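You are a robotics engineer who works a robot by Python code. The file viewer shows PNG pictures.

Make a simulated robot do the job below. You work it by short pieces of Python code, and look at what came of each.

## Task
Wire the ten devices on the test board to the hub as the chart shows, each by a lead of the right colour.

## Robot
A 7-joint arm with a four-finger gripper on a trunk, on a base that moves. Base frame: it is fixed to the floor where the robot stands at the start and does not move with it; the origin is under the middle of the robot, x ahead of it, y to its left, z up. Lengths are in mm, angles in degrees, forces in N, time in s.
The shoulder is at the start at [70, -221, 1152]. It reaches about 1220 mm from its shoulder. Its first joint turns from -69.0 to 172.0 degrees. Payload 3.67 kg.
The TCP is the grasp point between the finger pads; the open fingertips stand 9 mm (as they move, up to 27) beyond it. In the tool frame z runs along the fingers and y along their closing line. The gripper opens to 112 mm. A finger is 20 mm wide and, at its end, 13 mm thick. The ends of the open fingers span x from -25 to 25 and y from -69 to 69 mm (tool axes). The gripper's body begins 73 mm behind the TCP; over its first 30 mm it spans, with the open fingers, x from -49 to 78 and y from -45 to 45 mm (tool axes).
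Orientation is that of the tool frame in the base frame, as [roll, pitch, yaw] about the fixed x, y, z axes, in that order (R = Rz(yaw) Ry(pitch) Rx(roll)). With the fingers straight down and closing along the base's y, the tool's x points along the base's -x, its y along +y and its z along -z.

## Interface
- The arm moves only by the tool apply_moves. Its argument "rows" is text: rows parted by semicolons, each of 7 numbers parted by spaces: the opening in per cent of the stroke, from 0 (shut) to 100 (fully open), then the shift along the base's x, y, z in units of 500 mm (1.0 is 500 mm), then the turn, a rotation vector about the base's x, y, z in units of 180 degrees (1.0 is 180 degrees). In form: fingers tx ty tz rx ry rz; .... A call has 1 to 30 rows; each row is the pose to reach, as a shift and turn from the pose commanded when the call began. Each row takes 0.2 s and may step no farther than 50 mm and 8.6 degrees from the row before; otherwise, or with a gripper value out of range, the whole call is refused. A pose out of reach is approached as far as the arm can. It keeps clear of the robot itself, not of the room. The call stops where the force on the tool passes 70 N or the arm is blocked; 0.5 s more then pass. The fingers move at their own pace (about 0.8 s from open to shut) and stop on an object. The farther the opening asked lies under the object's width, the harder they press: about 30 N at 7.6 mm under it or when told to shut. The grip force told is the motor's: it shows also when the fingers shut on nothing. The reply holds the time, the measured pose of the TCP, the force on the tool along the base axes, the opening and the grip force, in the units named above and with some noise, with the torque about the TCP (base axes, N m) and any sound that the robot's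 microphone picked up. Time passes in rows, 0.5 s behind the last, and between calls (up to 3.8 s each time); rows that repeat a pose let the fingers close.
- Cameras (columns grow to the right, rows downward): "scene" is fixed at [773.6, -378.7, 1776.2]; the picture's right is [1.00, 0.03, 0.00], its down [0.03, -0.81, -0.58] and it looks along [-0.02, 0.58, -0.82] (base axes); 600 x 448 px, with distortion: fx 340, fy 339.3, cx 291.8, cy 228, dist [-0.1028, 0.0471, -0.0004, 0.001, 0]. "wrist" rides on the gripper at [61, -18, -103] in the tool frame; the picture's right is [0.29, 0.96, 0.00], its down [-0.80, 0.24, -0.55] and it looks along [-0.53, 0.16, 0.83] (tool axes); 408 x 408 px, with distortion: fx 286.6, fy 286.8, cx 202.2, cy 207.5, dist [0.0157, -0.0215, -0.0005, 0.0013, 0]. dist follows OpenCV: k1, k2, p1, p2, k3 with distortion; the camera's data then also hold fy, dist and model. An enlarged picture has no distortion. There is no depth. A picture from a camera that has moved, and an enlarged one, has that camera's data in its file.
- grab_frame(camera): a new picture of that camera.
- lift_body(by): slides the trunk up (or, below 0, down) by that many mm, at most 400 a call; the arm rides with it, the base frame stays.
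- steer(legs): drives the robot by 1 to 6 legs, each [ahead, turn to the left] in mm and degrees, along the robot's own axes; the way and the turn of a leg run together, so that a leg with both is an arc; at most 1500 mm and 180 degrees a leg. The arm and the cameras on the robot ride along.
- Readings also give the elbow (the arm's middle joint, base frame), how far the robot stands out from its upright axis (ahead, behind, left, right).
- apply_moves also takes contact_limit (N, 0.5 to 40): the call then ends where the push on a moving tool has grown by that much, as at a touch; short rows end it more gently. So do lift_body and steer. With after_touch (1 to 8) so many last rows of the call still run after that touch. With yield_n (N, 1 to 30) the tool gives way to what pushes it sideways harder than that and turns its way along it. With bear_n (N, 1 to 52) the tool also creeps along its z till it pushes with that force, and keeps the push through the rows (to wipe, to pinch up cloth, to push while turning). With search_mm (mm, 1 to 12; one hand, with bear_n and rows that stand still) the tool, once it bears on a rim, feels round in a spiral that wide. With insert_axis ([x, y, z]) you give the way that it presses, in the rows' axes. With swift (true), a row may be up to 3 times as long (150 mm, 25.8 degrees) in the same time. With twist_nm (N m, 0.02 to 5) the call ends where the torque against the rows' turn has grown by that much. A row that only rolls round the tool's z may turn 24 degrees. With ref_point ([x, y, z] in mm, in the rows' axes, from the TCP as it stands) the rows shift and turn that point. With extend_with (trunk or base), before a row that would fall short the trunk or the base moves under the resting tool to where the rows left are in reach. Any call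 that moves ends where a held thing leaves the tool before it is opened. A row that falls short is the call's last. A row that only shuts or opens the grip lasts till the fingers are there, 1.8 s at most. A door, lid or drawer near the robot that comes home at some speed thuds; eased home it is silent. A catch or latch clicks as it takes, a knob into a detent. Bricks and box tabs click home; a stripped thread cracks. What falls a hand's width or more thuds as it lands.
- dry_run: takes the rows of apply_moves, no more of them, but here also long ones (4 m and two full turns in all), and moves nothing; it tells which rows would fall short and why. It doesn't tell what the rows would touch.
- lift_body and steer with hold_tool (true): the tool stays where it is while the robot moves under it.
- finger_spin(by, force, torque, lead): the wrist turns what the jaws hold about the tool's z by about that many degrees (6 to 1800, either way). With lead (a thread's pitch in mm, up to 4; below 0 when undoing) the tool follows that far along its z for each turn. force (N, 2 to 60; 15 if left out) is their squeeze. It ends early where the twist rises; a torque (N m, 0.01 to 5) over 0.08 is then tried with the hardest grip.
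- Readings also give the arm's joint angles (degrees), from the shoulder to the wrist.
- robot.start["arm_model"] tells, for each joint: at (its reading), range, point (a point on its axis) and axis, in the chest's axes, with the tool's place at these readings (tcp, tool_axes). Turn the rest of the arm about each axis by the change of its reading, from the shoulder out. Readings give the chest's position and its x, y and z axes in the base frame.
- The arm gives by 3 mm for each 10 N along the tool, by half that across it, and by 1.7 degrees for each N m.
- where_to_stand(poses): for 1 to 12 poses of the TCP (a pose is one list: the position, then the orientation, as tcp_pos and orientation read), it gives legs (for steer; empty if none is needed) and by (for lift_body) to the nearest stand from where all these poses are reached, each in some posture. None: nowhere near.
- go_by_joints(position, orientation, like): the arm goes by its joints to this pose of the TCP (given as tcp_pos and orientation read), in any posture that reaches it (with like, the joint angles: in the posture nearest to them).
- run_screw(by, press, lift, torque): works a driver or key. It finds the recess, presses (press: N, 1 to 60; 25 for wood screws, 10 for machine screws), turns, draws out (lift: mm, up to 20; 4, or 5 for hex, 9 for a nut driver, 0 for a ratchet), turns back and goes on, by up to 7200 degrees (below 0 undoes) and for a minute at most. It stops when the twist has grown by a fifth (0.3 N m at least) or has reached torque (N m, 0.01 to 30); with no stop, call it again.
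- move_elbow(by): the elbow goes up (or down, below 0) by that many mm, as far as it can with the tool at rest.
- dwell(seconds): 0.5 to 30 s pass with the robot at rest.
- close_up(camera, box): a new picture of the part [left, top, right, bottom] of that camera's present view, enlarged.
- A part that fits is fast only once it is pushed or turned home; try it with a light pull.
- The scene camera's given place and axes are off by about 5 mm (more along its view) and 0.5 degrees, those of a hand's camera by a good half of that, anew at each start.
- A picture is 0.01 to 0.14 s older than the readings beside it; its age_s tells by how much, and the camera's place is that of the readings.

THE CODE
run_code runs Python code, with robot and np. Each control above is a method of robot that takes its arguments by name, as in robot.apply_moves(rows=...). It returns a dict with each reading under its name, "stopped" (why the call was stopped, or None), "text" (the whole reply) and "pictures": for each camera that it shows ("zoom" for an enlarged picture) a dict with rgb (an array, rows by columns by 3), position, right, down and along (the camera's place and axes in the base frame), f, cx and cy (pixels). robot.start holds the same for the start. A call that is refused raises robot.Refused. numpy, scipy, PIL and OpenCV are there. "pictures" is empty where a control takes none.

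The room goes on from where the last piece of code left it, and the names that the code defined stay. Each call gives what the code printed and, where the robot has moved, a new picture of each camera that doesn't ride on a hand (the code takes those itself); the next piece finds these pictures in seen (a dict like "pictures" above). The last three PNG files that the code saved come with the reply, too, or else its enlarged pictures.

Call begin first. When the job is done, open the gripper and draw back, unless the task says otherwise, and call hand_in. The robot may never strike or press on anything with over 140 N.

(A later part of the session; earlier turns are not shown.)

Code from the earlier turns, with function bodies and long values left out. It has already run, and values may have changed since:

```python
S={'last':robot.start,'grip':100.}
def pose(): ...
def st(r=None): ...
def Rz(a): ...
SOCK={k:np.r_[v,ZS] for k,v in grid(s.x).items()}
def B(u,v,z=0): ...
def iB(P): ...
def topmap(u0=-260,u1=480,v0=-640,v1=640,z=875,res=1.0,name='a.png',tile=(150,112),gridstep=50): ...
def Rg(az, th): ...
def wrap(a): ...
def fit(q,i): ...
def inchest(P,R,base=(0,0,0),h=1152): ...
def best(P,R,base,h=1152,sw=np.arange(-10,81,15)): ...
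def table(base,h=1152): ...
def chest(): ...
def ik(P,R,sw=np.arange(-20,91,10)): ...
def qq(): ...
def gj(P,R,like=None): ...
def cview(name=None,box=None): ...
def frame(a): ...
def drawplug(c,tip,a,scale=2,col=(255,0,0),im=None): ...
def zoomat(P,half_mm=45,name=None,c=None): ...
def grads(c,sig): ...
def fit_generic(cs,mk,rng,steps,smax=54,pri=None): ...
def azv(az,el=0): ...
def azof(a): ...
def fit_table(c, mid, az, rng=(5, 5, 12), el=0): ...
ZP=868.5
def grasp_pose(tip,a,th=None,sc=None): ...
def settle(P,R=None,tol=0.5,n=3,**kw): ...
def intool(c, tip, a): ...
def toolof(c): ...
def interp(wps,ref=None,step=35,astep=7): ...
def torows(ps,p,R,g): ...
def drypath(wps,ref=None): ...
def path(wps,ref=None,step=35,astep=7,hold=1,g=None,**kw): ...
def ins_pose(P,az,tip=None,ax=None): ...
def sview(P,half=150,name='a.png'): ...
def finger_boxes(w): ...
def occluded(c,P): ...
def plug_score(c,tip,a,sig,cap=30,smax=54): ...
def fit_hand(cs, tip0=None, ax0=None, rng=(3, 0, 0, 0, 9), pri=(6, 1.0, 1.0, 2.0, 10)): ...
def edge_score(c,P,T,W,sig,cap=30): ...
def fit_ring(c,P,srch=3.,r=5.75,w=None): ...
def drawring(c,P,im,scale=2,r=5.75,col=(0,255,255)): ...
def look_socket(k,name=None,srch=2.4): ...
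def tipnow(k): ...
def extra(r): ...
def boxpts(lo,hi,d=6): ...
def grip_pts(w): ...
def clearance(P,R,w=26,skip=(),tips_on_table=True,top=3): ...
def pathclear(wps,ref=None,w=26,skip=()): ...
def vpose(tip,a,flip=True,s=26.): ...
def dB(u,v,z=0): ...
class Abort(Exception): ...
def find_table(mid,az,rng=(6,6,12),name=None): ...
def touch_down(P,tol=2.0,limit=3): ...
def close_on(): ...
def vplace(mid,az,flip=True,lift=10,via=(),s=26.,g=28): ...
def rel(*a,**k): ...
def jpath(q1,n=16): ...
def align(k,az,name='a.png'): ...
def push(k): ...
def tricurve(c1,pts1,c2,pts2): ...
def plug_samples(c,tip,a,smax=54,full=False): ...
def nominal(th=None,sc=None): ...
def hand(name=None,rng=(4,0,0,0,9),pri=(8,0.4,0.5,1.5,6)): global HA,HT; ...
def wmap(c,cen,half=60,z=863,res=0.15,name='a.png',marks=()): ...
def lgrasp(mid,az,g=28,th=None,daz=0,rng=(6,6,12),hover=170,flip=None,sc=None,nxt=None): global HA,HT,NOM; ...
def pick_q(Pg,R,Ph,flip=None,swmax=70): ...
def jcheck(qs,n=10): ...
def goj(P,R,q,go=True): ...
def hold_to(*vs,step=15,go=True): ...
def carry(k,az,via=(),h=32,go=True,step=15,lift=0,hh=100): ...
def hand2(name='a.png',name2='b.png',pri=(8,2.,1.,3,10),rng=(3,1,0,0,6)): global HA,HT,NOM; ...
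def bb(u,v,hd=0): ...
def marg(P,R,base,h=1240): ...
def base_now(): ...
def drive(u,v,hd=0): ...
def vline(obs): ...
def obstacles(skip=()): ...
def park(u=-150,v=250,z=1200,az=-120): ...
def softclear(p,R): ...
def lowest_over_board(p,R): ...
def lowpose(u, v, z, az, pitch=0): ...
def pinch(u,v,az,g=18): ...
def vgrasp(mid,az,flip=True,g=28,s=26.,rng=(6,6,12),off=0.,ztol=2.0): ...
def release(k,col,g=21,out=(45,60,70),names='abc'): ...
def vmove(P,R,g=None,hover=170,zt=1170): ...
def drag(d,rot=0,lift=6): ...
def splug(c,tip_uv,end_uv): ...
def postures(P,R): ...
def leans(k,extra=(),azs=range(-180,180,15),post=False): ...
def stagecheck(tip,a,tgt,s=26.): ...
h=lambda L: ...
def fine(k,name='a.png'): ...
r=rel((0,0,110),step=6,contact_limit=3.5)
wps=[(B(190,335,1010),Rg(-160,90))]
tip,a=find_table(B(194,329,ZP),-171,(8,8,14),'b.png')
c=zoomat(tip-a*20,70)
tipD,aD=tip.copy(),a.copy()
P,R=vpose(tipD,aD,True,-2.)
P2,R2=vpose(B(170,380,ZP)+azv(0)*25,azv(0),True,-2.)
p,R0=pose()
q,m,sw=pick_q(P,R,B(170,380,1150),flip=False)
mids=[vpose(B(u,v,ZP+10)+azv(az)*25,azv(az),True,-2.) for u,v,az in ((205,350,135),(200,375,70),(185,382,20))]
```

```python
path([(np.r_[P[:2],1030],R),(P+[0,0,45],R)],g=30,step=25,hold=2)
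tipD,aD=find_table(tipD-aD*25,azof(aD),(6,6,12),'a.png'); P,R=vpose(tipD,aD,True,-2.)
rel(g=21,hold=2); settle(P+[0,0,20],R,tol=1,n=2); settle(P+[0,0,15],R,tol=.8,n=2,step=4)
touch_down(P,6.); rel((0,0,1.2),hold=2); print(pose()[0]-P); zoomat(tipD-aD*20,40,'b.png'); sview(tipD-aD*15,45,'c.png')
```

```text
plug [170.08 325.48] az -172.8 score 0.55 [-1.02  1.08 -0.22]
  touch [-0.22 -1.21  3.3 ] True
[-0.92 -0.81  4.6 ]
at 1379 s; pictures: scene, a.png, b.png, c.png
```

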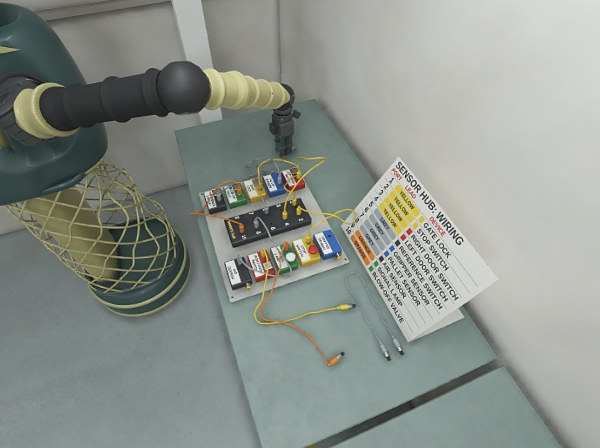

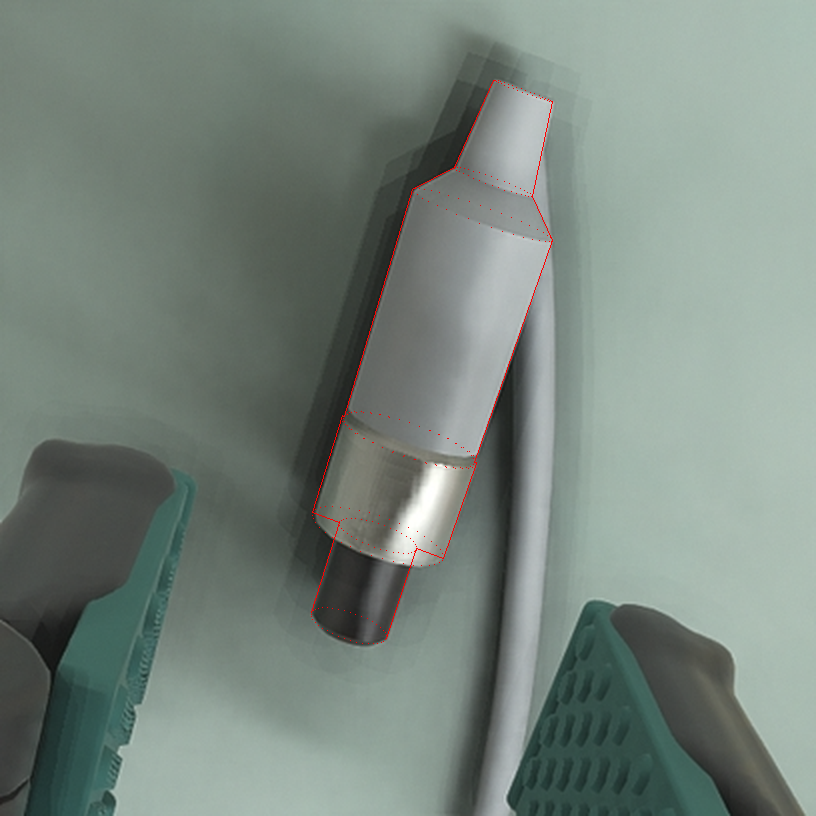

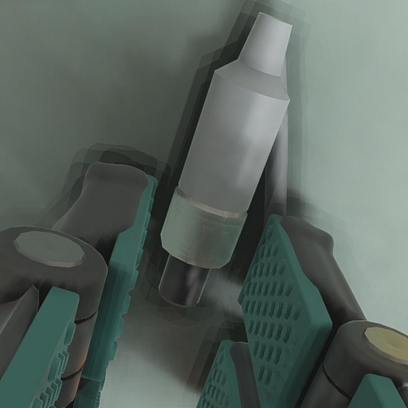

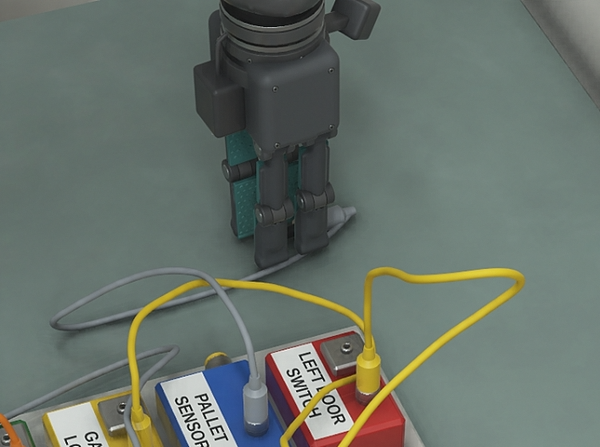

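```python
close_on(); p,R=pose(); z0=p[2]
def vp(bu,bv,az,dz):  # boot at (bu,bv)
    P,R=vpose(B(bu,bv,ZP)+azv(az)*55,azv(az),True,-2.); P[2]=z0+dz; return P,R
ref=np.array([57.,0,20])
wps=[(p+[0,0,8],R),vp(224,340,140,10),vp(222,352,90,10),vp(216,365,40,10),vp(210,372,5,10)]
d=drypath(wps,ref); print(d,pathclear(wps,ref,15)); assert 'every' in d
path(wps,ref,step=15,astep=6); cview('a.png')
P,R=vp(210,372,5,0); touch_down(P,4.); rel((0,0,0.3)); rel(g=28,hold=4); rel((0,0,60),step=15,hold=2)
cview('b.png'); topmap(-130,440,50,620,868,0.8,'top.png')
```

```text
grip 14.9 30.0
every row is in reach (47.2, 'table', 'knuckle')
  touch [ 1.31  0.19 -0.2 ] True
at 1394 s; pictures: scene, a.png, b.png, top.png
```

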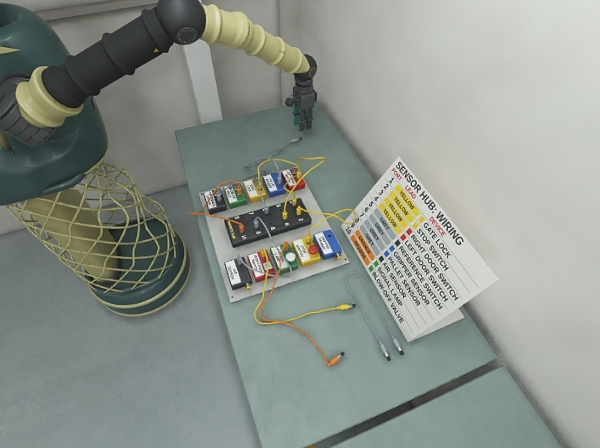

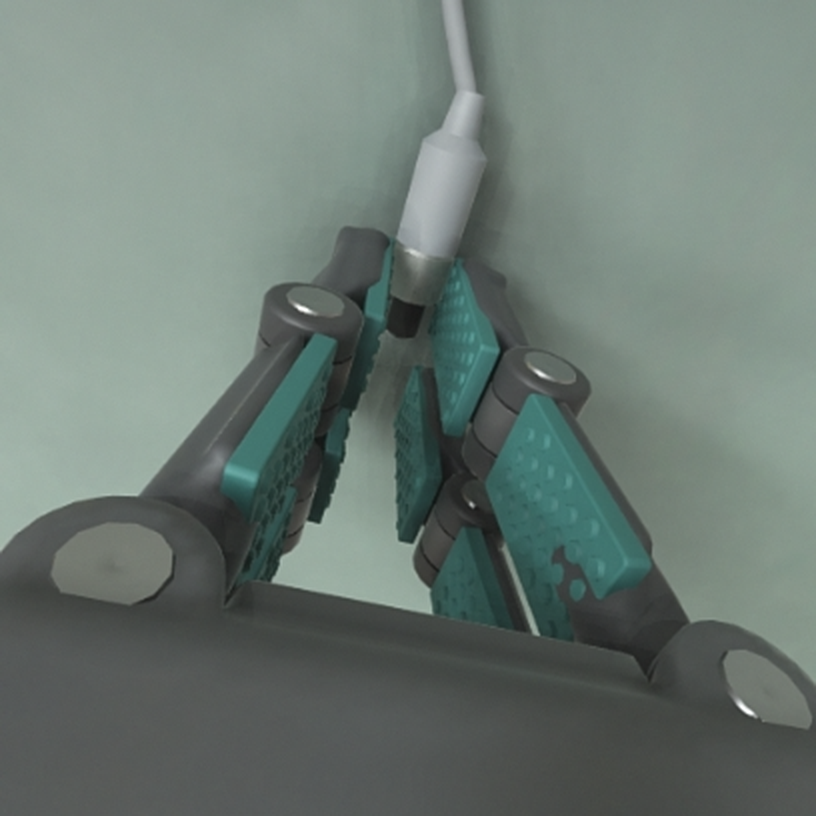

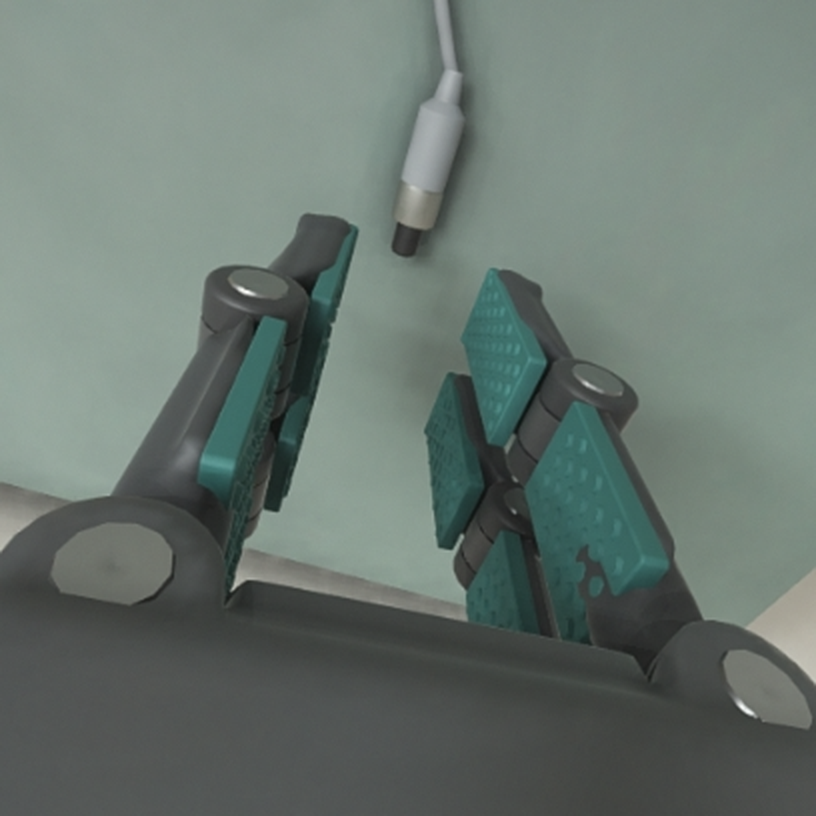

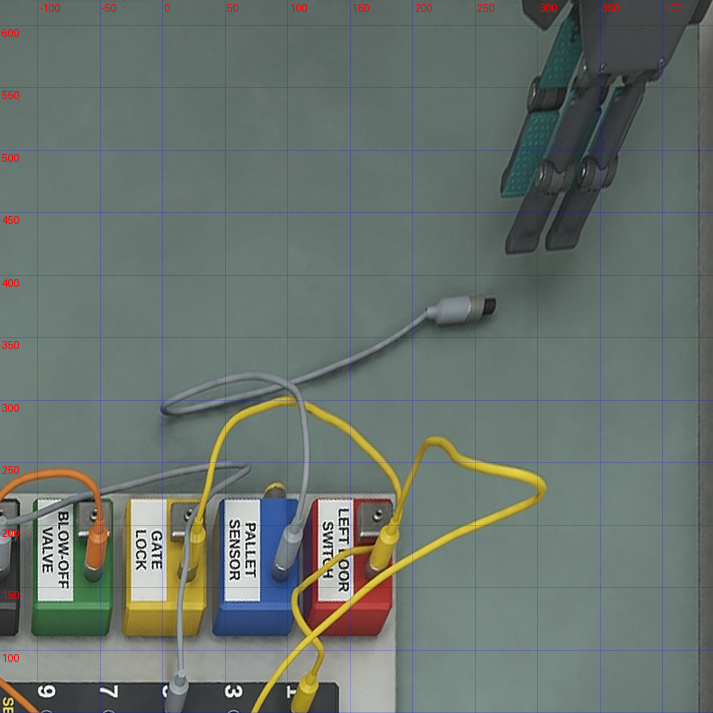

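```python
tip,a=find_table(B(240,374,ZP),5,(8,8,12),'a.png')
for daz in (0,-10,-15,-20,-25,-35):
    a2=Rz(daz)@a; P,R=grasp_pose(tip-a*30+a2*30,a2); print(daz,clearance(P,R,31,top=1),postures(P,R))
for az in (90,105,120):
    print(az,postures(*ins_pose(SOCK['7'],az,*nominal())))
```

```text
plug [263.84 375.78] az 5.7 score 0.45 [-1.1  -0.61  0.7 ]
0 [(12.0, 'table', 'knuckle')] [[], [(36, 50, [104, 34, 38, 108, -4, 55, 131])]]
-10 [(12.0, 'table', 'knuckle')] [[], [(36, 50, [104, 30, 39, 107, 6, 65, 131])]]
-15 [(12.0, 'table', 'knuckle')] [[(3, -10, [117, -15, -2, 107, -161, -55, 6])], [(37, 50, [103, 28, 40, 107, 10, 69, 132])]]
-20 [(12.0, 'table', 'knuckle')] [[(10, 0, [117, -9, 5, 106, -154, -58, -5])], [(38, 50, [103, 26, 40, 106, 15, 73, 133])]]
-25 [(12.0, 'table', 'knuckle')] [[(16, 10, [116, -3, 12, 104, -148, -62, -15])], [(38, 50, [103, 24, 41, 104, 20, 77, 134])]]
-35 [(12.0, 'table', 'knuckle')] [[(24, 20, [113, 1, 20, 101, -138, -69, -24])], [(31, 50, [102, 20, 42, 101, 29, 83, 136])]]
90 [[(25, -10, [137, 5, -20, 118, -43, -16, 113])], [(25, -10, [137, 5, -20, 118, 137, 16, -67])]]
105 [[(22, -10, [138, 6, -21, 122, -63, -9, 118])], [(22, -10, [138, 6, -21, 122, 117, 9, -62])]]
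120 [[(19, -20, [135, -1, -28, 125, 116, -6, -73])], [(19, -20, [135, -1, -28, 125, -64, 6, 107])]]
at 1394 s; pictures: a.png
```

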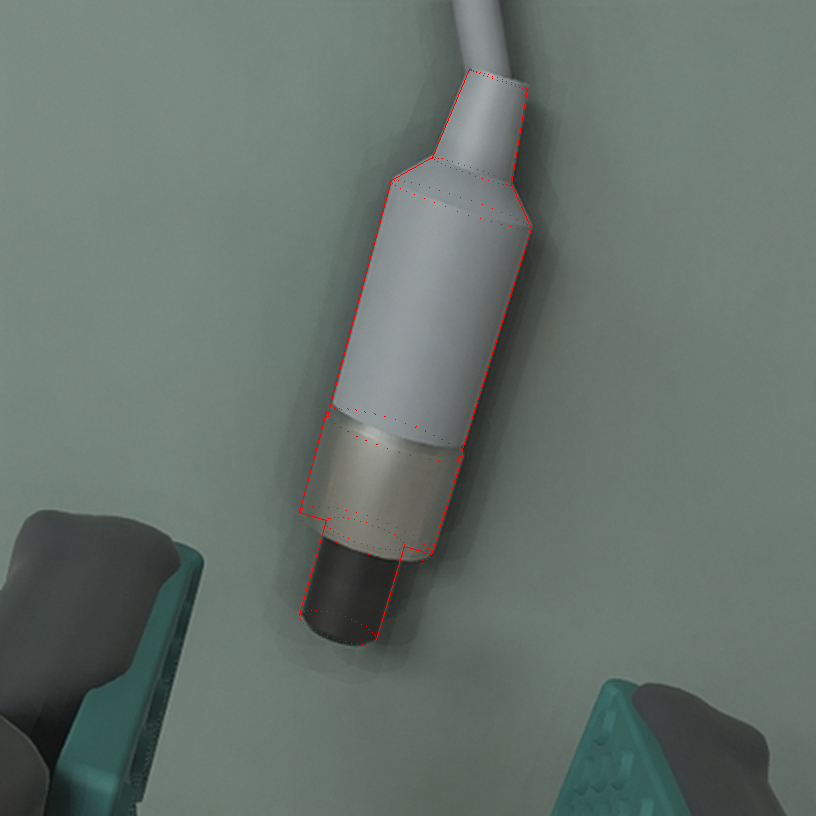

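```python
vgrasp(tip-a*25,azof(a),flip=True,g=26,s=14.)
vplace(B(235,372,ZP),-33,flip=True,lift=8,s=14.)
tip,a=find_table(B(235,372,ZP),-30,(8,8,14),'c.png')
lgrasp(tip-a*25,azof(a),flip=False); st(); print(qq())
```

```text
plug [264.27 376.75] az 6.1 score 0.51 [0.53 0.74 0.4 ]
  clear [(34.5, 'table', 'knuckle'), (125.9, 'plate', 'knuckle'), (133.6, 'wall', 'box')]
  touch [ 0.6  -0.48  0.5 ] True
  grip 14.2 29.6
  touch [-0.93 -0.38 -0.1 ] True
  plug [253.86 359.38] az -32.7 score 0.53 [-2.33 -0.34 -2.66]
  clear [(12.0, 'table', 'knuckle'), (131.7, 'plate', 'tip'), (155.1, 'dev', 'tip')]
  margin 26 swivel 30
  joint path: clear (139.6, 'wall', 'box') low over board 1094, trunk 880 (10, 0) [ 126.   10.   30.  107. -130.  -73.  -40.]
  plug [253.46 358.05] az -32.6 score 0.55 [ 0.38 -1.34  0.03]
  touch [-1.93  1.19 -0.61] True
  grip 14.8 29.4
  in hand [-5.62  0.47 55.35] pitch 22.1 yaw 0.3 score 0.32 [ 0.01 -0.   -0.   -0.27  0.1 ]
t 1427.9 p [721.6, 730.4, 917.7] o [-179.2, -68.2, -10.8] F [-0.3, 0.0, 0.0] T [-0.03, -0.02, -0.01] w 14.8 gf 29.3 stop None
[ 114.3    3.3   23.2  101.9 -134.1  -72.9  -27.4]
at 1428 s; pictures: scene, c.png, a.png, b.png
```

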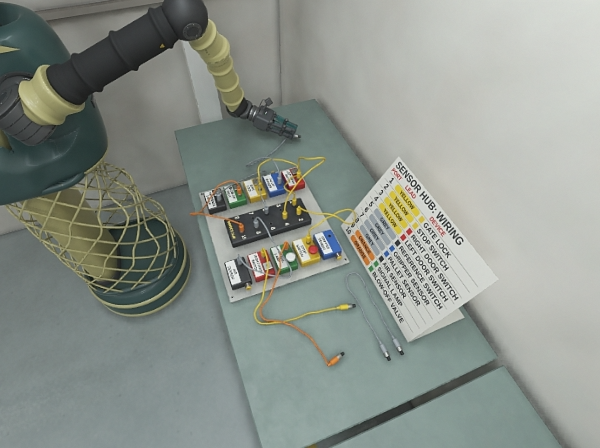

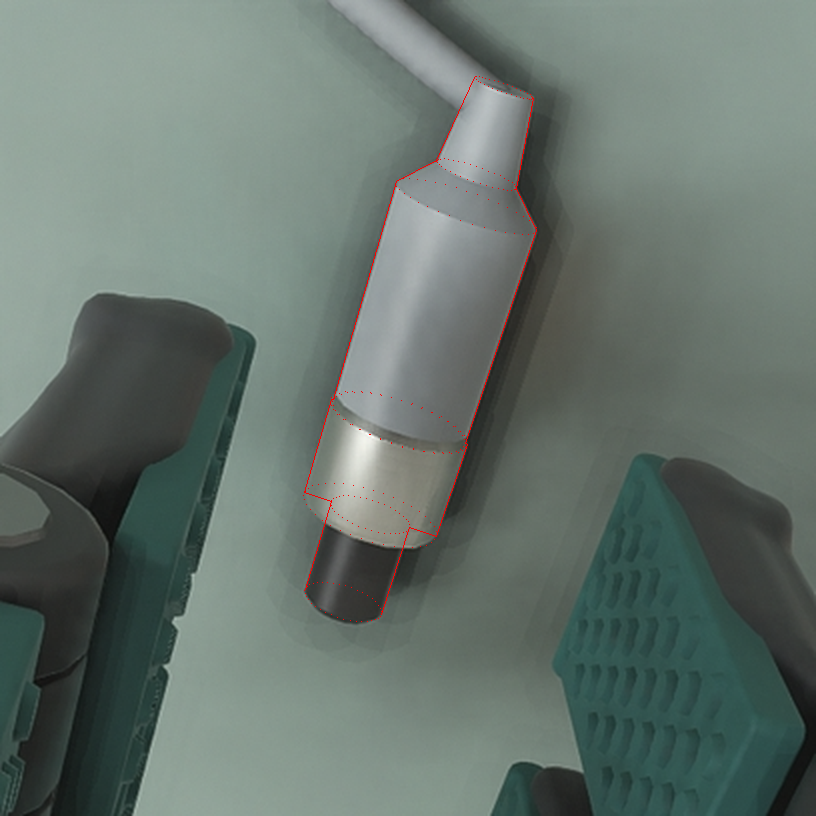

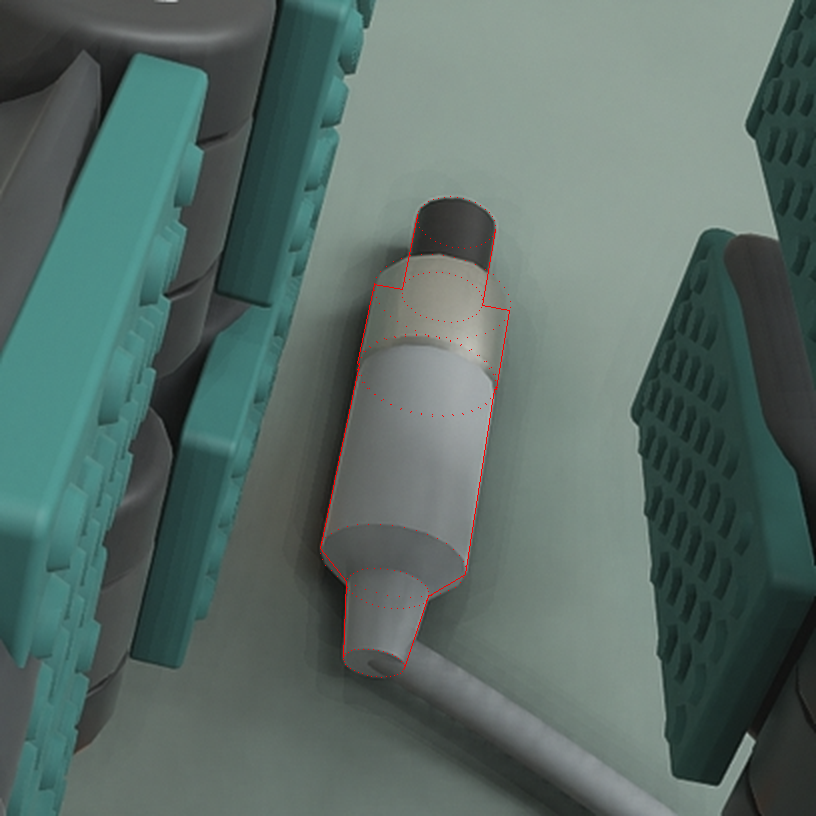

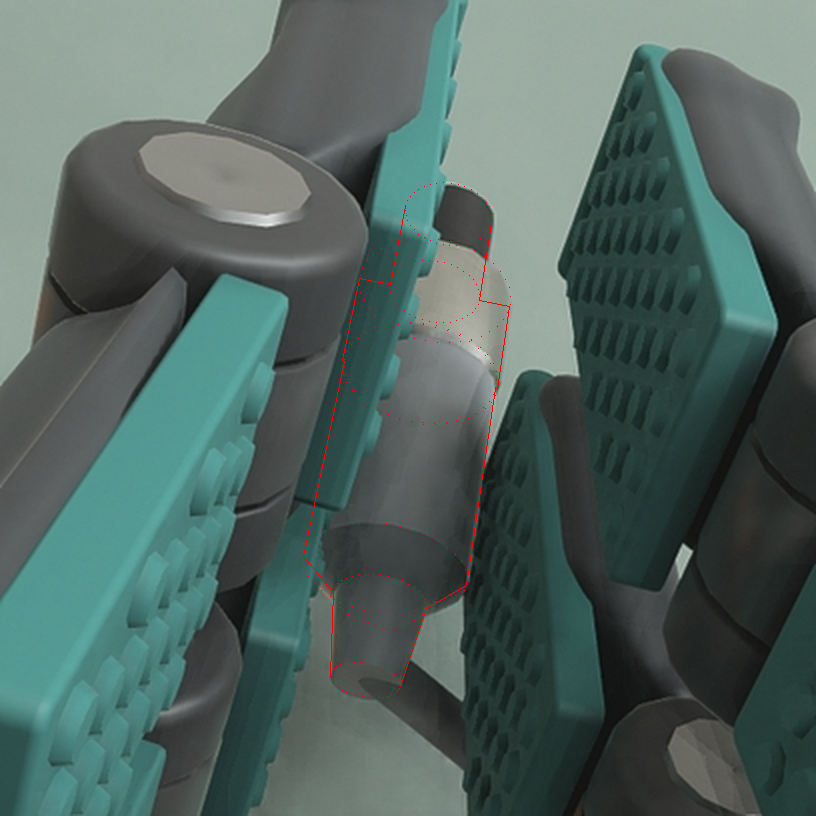

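```python
W=[lowpose(230,385,940,-38,5),lowpose(110,400,1000,-60,45),(-30,350,1020,-90),(-42,240,1035,-110)]
W2=[(-40,150,1040,-155),(-45,70,1035,160),(-50,25,1020,120),(-48,21,1000,100)]
hold_to(*W,*W2,(-48,21,891,100),go=False)
hold_to(*W,step=14); sview(B(0,220,950),240,'a.png')
hold_to(*W2,step=12); sview(B(-20,100,960),200,'c.png'); cview('b.png')
```

```text
every row is in reach (5.3, 'hub', 'tip')
   every row is in reach (53.5, 'table', 'knuckle')
  q [138.8  72.2  40.8 123.  -68.7 -61.9 -30.4] F [0.2, 0.6, -0.3]
   every row is in reach (78.3, 'plugtop 5', 'tip')
  q [138.6  70.1  35.3 121.6 -99.5 -88.7 124.8] F [0.6, -0.1, 0.2]
at 1446 s; pictures: scene, a.png, c.png, b.png
```

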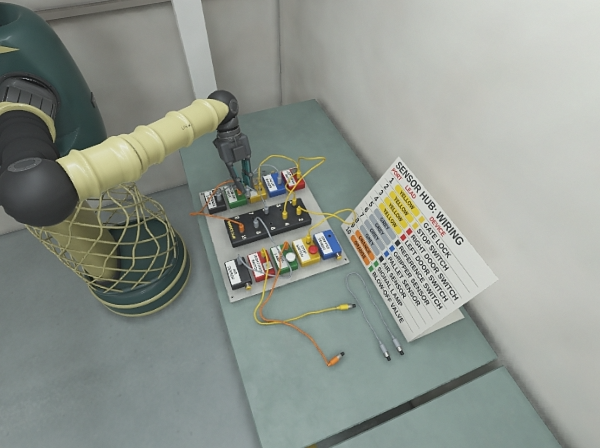

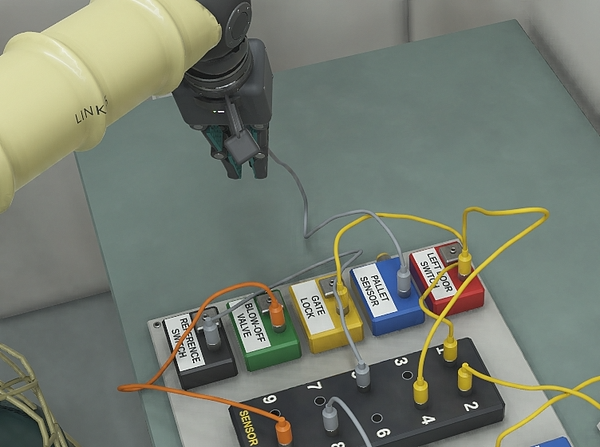

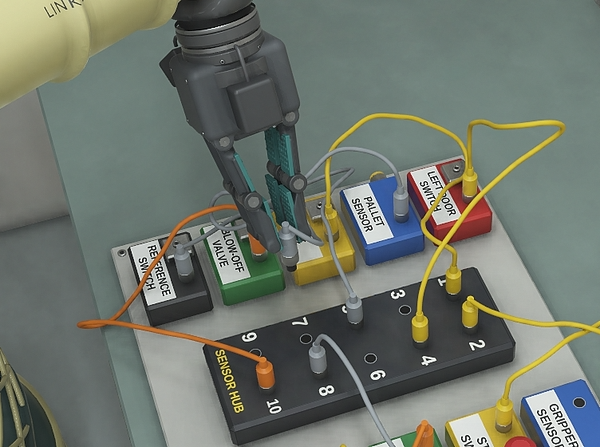

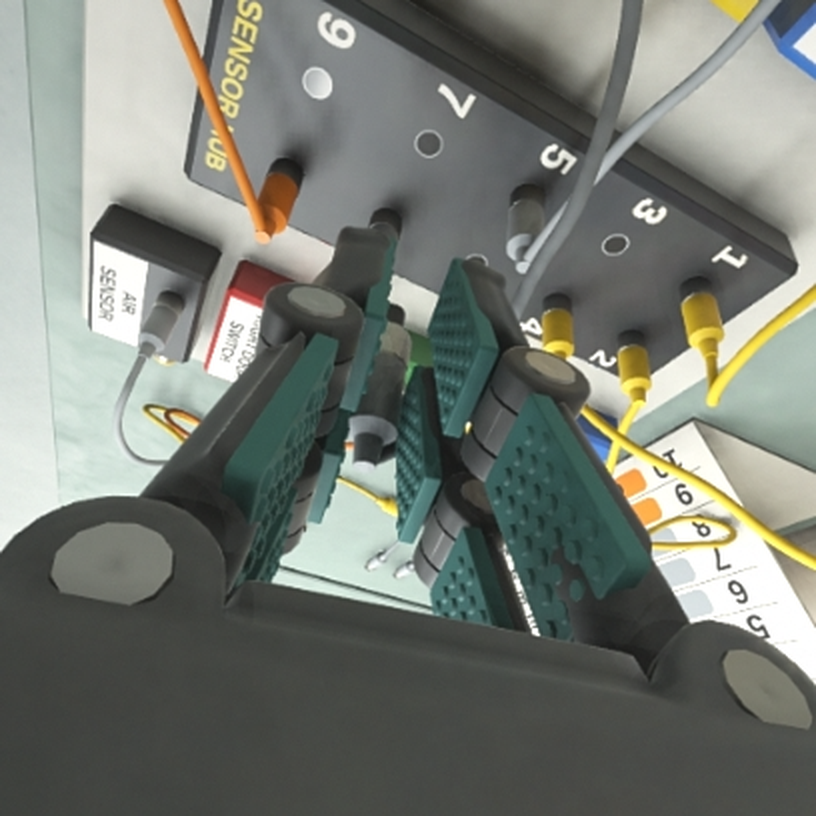

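```python
hold_to((-48,21,950,100),step=8); sview(B(-35,40,960),80,'a.png'); cview('b.png'); st()
```

```text
every row is in reach (37.0, 'plugtop 5', 'tip')
  q [ 134.3   69.8   34.4  121.2 -102.7  -84.5  126.8] F [0.5, -0.2, 0.2]
t 1448.3 p [610.5, 316.3, 1001.3] o [-179.9, 22.0, 122.7] F [0.5, -0.2, 0.2] T [0.0, 0.03, 0.02] w 14.8 gf 30.0 stop None
at 1448 s; pictures: scene, a.png, b.png
```

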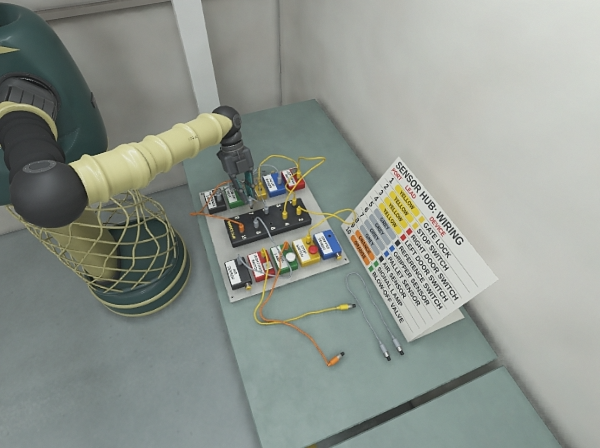

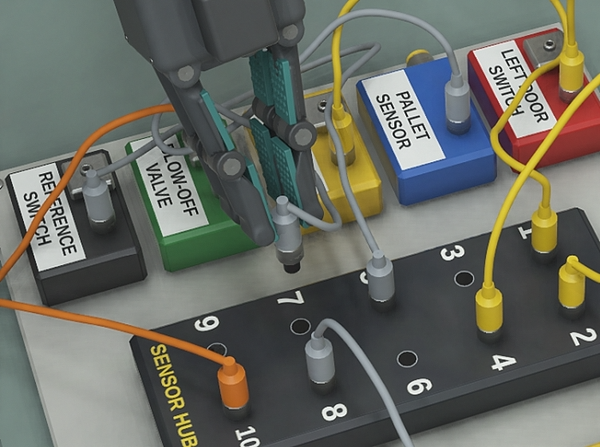

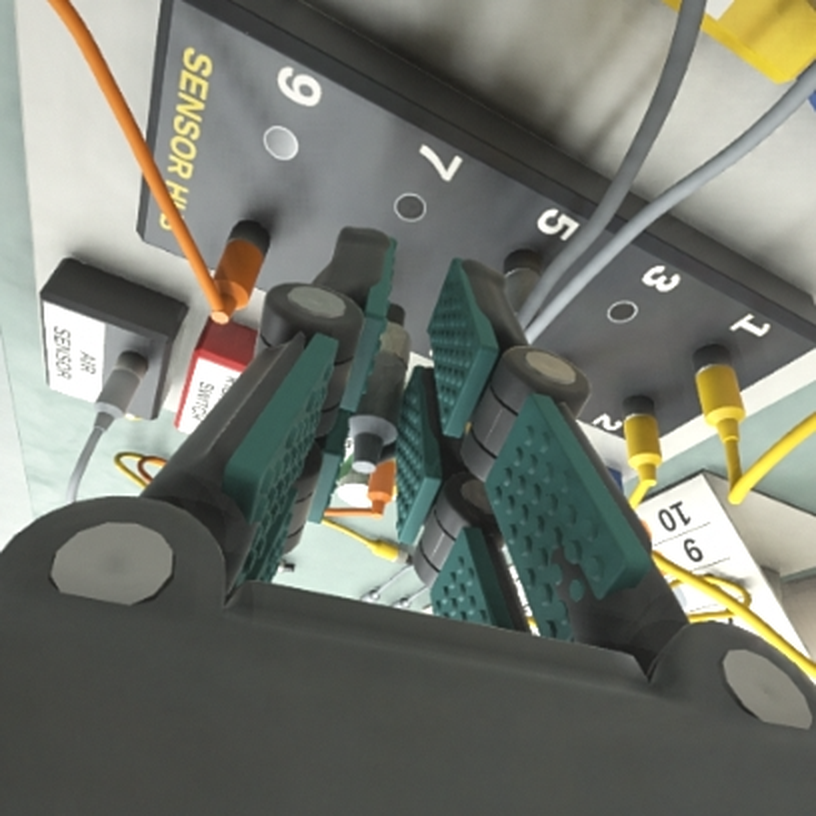

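```python
align('7',98); sview(B(-35,40,940),80,'c.png'); cview('b.png'); st()
```

```text
in hand [-5.42  0.63 55.3 ] pitch 22.5 yaw 0.4 score 0.43 [ 0.04 -0.02  0.08 -0.4   0.46]
  ring [ 0.2  -0.64] s 0.69 vis 0.75 tip [-1.36 -1.29 22.46]
  ring [0.3 0.7] s 0.70 vis 0.53 tip [ 0.33 -0.93 11.31]
  ring [0.05 0.07] s 0.62 vis 0.50 tip [-0.29  0.65  9.3 ]
  ring [ 0.7  -1.08] s 0.49 vis 0.50 tip [-0.24  0.74  6.34]
  ring [ 0.15 -0.21] s 0.52 vis 0.55 tip [-0.2  -0.78  5.76]
t 1452.9 p [609.9, 315.5, 955.3] o [-179.5, 22.1, 121.0] F [0.8, -0.3, 0.8] T [0.01, 0.02, 0.01] w 14.8 gf 29.4 stop None
at 1453 s; pictures: scene, a.png, c.png, b.png
```

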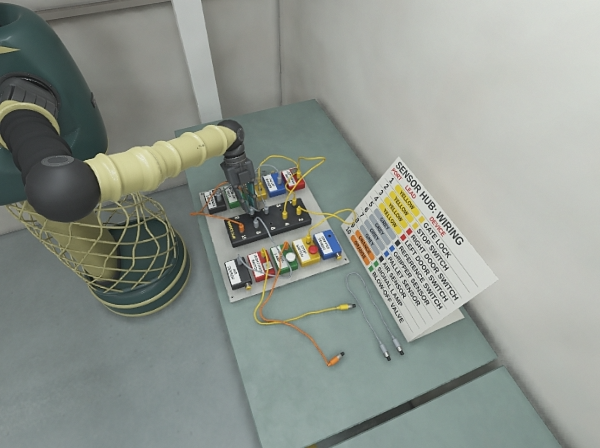

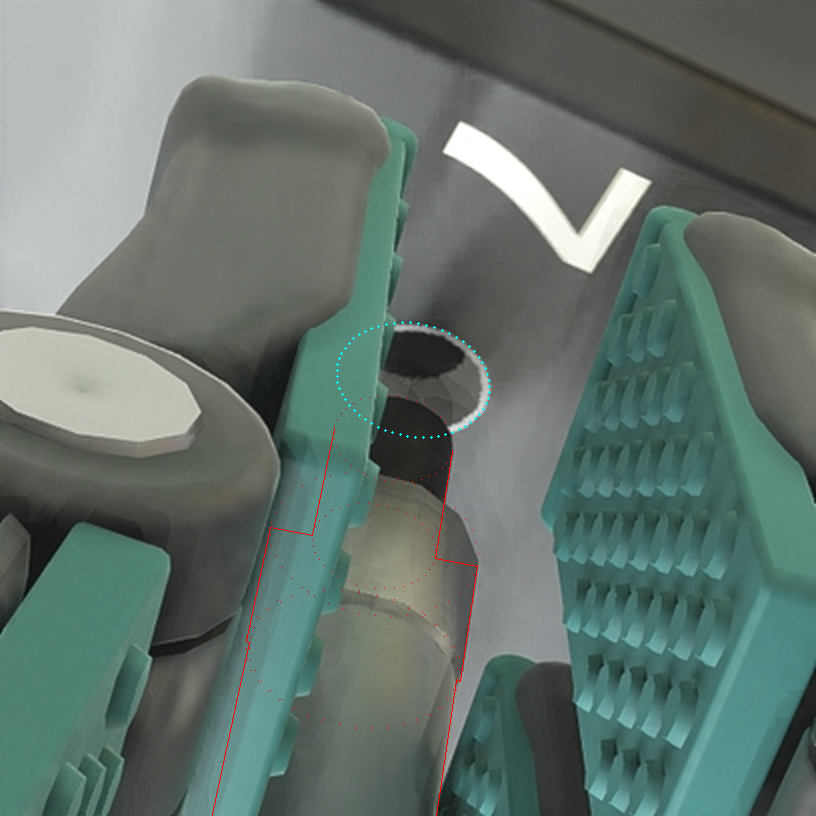

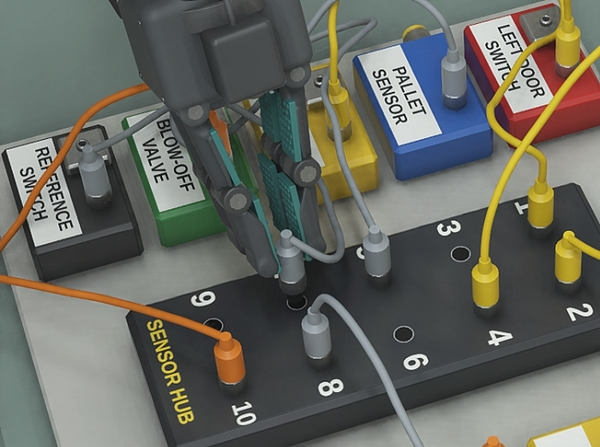

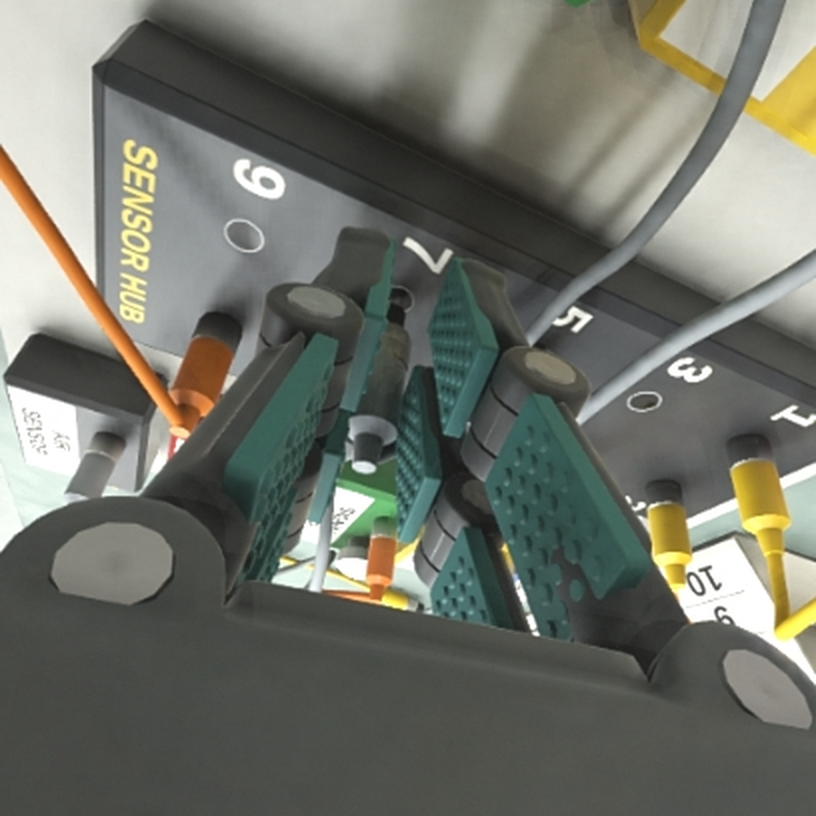

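```python
push('7'); release('7','grey',names='abc'); st()
```

```text
first contact [ 0.89 -0.09 -4.87] [-2.1, 0.5, 1.9]
   push [ 0.91 -0.14 -4.88] [0.74, 0.91, 5.36]
   push [ 0.28 -0.13 -6.24] [0.94, 1.59, 9.3]
   push [ 0.35  0.64 -7.14] [1.32, -0.55, 11.99]
   ['heard: snap']
   push [  0.7   -0.18 -11.79] [1.33, -1.67, 10.89]
   push [  0.77  -0.3  -11.8 ] [-0.76, -2.39, 15.32]
  pull [-1.41, 2.14, -4.61] rise 0.5
  out [0.3, 1.3, -1.4] ['1', '10', '2', '4', '5', '7', '8', 'air', 'blow', 'gate', 'lamp', 'left', 'pallet', 'ref', 'right', 'stop']
t 1474.7 p [586.8, 355.9, 1107.1] o [-179.2, 22.6, 121.1] F [0.3, 1.3, -1.4] T [0.01, 0.0, -0.02] w 23.6 gf 0.1 stop None
at 1475 s; pictures: scene, a.png, b.png, c.png
```

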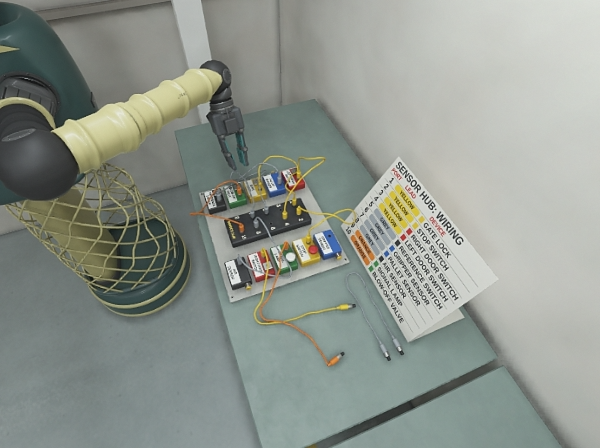

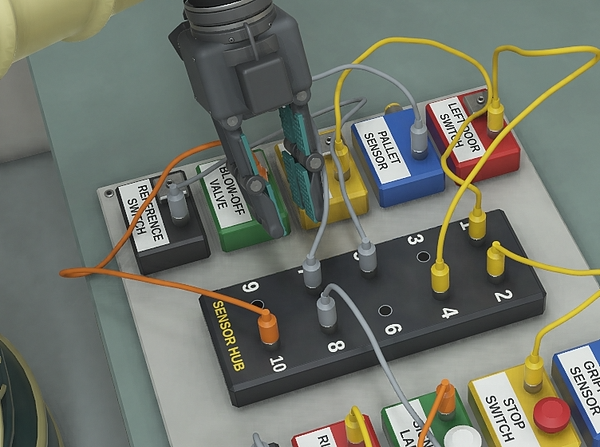

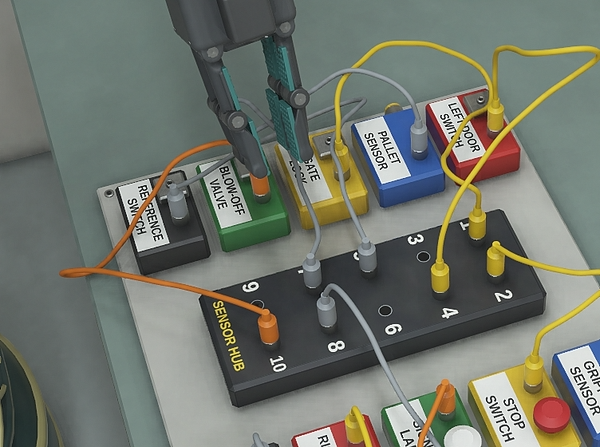

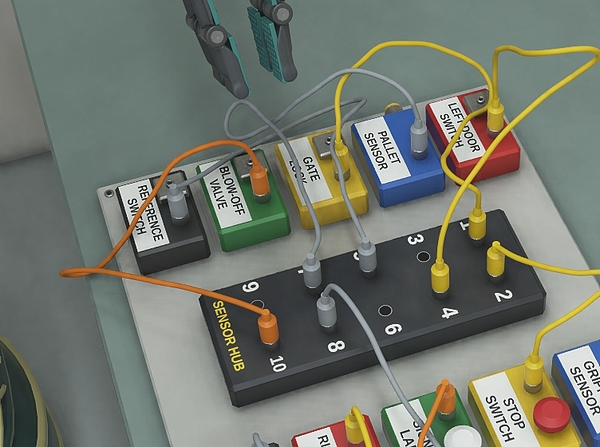

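```python
p,R=pose(); wps=[(np.r_[p[:2],1190],R),(B(-80,230,1230),Rg(180,90)),(B(-100,300,1230),Rg(-120,90))]
d=drypath(wps); print(d,pathclear(wps,None,35)); assert 'every' in d
path(wps,g=28); print(qq(),S['last']['elbow'],S['last']['stands out'],base_now())
drive(-738,189); print(iB(pose()[0]),qq())
```

```text
every row is in reach (150.6, 'plugtop blow', 'tip')
[135.9  58.1  63.9 124.7 -63.3 -89.1   0.7] [377.9, 59.2, 1442.6] [610.0, 280.0, 300.0, 735.0] (array([-651.13,  548.07]), -0.5795265974836639)
[[0, -103.02102734681006], [369.4337608813834, 0]]
None
None
(array([-728.51,  183.4 ]), 1.7740125735392382) [610.0, 280.0, 300.0, 736.0]
[-168.36  -42.19 1229.5 ] [136.1  58.1  63.7 124.7 -63.1 -88.9   0.2]
at 1493 s; pictures: scene
```

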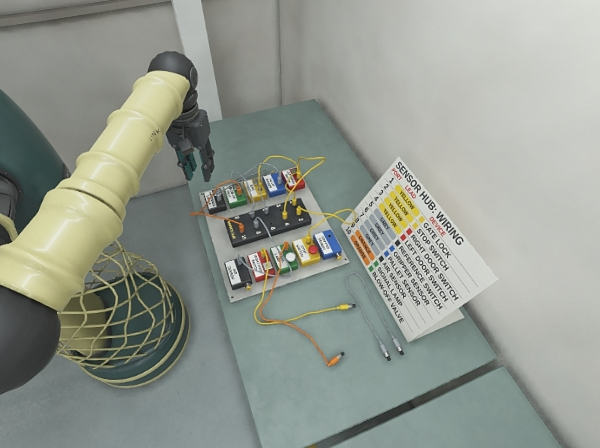

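```python
wps=[(B(-20,-300,1200),Rg(-100,90)),(B(30,-440,1100),Rg(-90,90))]; d=drypath(wps); print(d,pathclear(wps,None,35)); assert 'every' in d
path(wps,g=80); print(qq())
c=cview('b.png'); tip,a=find_table(B(22,-478,ZP),18,(10,10,14),'a.png')
P,R=grasp_pose(tip,a); print(clearance(P,R,31),postures(P,R))
for az in (90,105): print(az,postures(*ins_pose(SOCK['9'],az,*nominal())))
topmap(-330,330,-640,120,868,1.0,'top.png')
```

```text
every row is in reach (212.1, 'chart', 'tip')
[122.4  68.9  55.6  82.9 -78.4 -87.9 -77.9]
  plug [  48.42 -468.93] az 16.2 score 0.44 [ 2.94  1.25 -1.82]
[(12.0, 'table', 'knuckle'), (179.3, 'chart', 'tip'), (226.3, 'plate', 'tip')] [[(47, -10, [121, 37, -30, 96, 113, -68, 23])], [(17, -20, [116, 31, -35, 96, -62, 75, -154])]]
90 [[(18, 10, [136, -2, 17, 117, -53, -40, 153])], [(26, 20, [134, 6, 22, 117, 117, 48, -20])]]
105 [[(20, 10, [138, -2, 17, 121, -64, -36, 150])], [(23, 20, [135, 6, 23, 121, 108, 45, -25])]]
at 1497 s; pictures: scene, b.png, a.png, top.png
```

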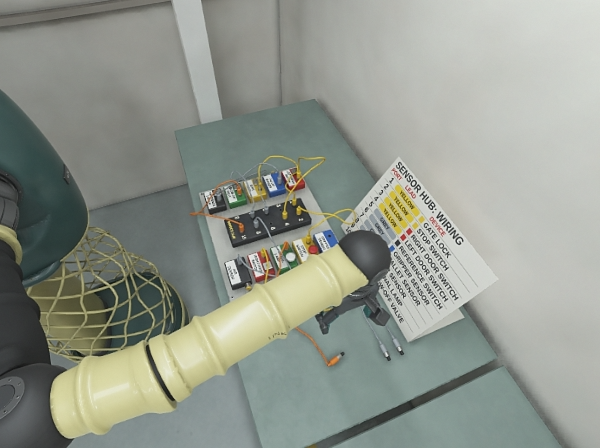

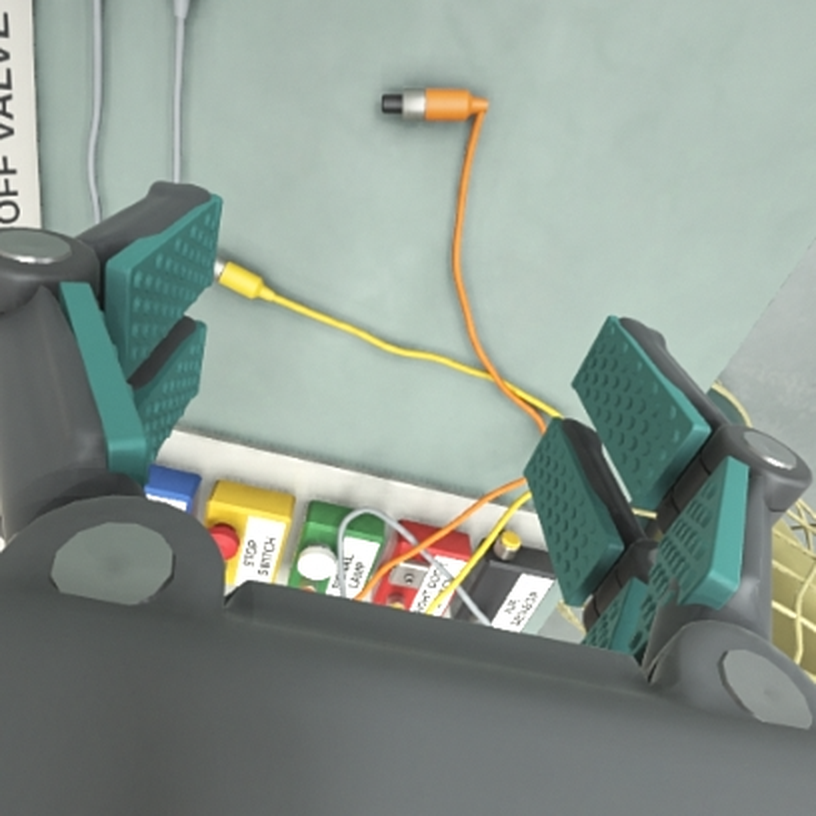

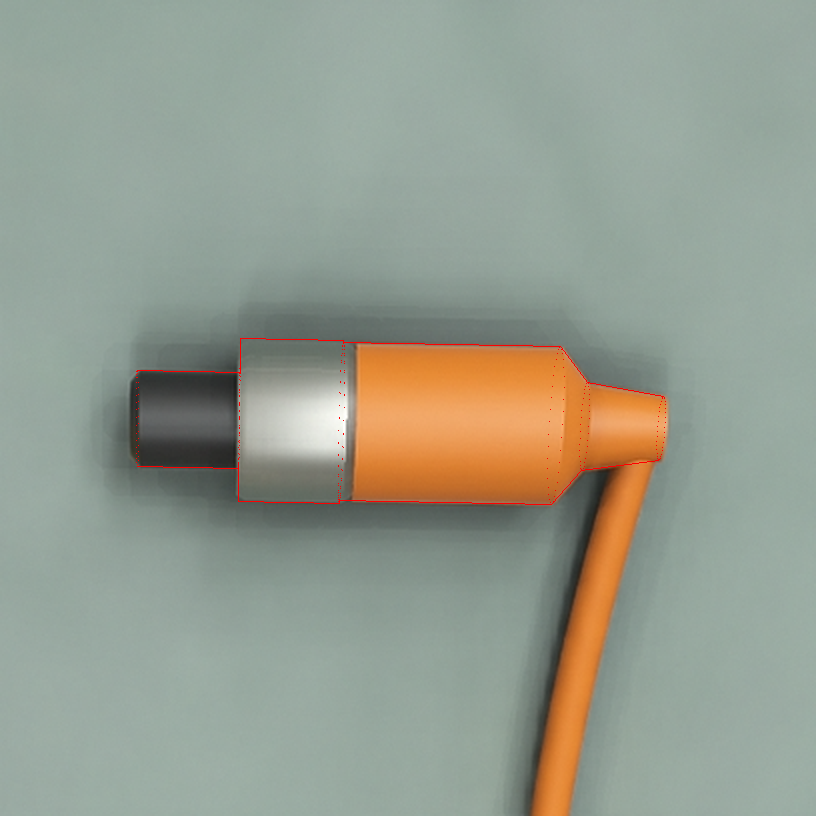

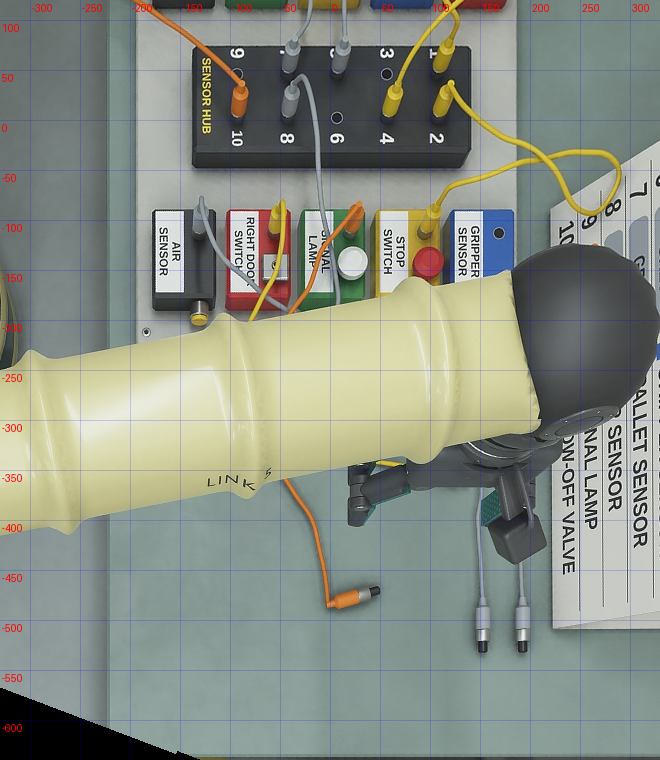

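```python
lgrasp(tip-a*25,azof(a),flip=False,g=26); st(); print(qq())
W=[lowpose(30,-440,960,18,5),lowpose(-50,-370,1010,35,45),(-140,-270,1030,70),(-175,-140,1035,90)]
W2=[(-160,-10,1020,92),(-110,21,1000,95)]
hold_to(*W,*W2,(-96,21,891,95),go=False)
```

```text
clear [(12.0, 'table', 'knuckle'), (179.6, 'chart', 'tip'), (227.2, 'plate', 'tip')]
  margin 45 swivel 0
  joint path: clear (131.6, 'plugtop lamp', 'tip') low over board 1043, trunk 801 (10, 0) [143.  35. -38. 102. 102. -58.  31.]
  plug [  48.51 -469.39] az 16.2 score 0.52 [-0.04 -0.47  0.02]
  touch [-0.32 -0.65  0.09] True
  grip 14.7 29.9
  in hand [-6.02 -0.35 54.24] pitch 22.0 yaw -0.9 score 0.35 [-1.16  0.12 -0.12  0.86 -0.02]
t 1515.6 p [864.8, -151.0, 918.4] o [-179.4, -68.1, 38.4] F [-0.1, -0.2, 0.1] T [-0.01, 0.0, 0.0] w 14.7 gf 29.9 stop None
[129.   44.1 -27.1  96.6 105.8 -58.9  20.6]
   would fall short: row 9 (row 9: the arm would meet the robot's body; short by 10.0 mm and 4.0 degrees; another posture of the arm reaches the last pos (4.0, 'hub', 'tip')
at 1516 s; pictures: scene, a.png, b.png
```

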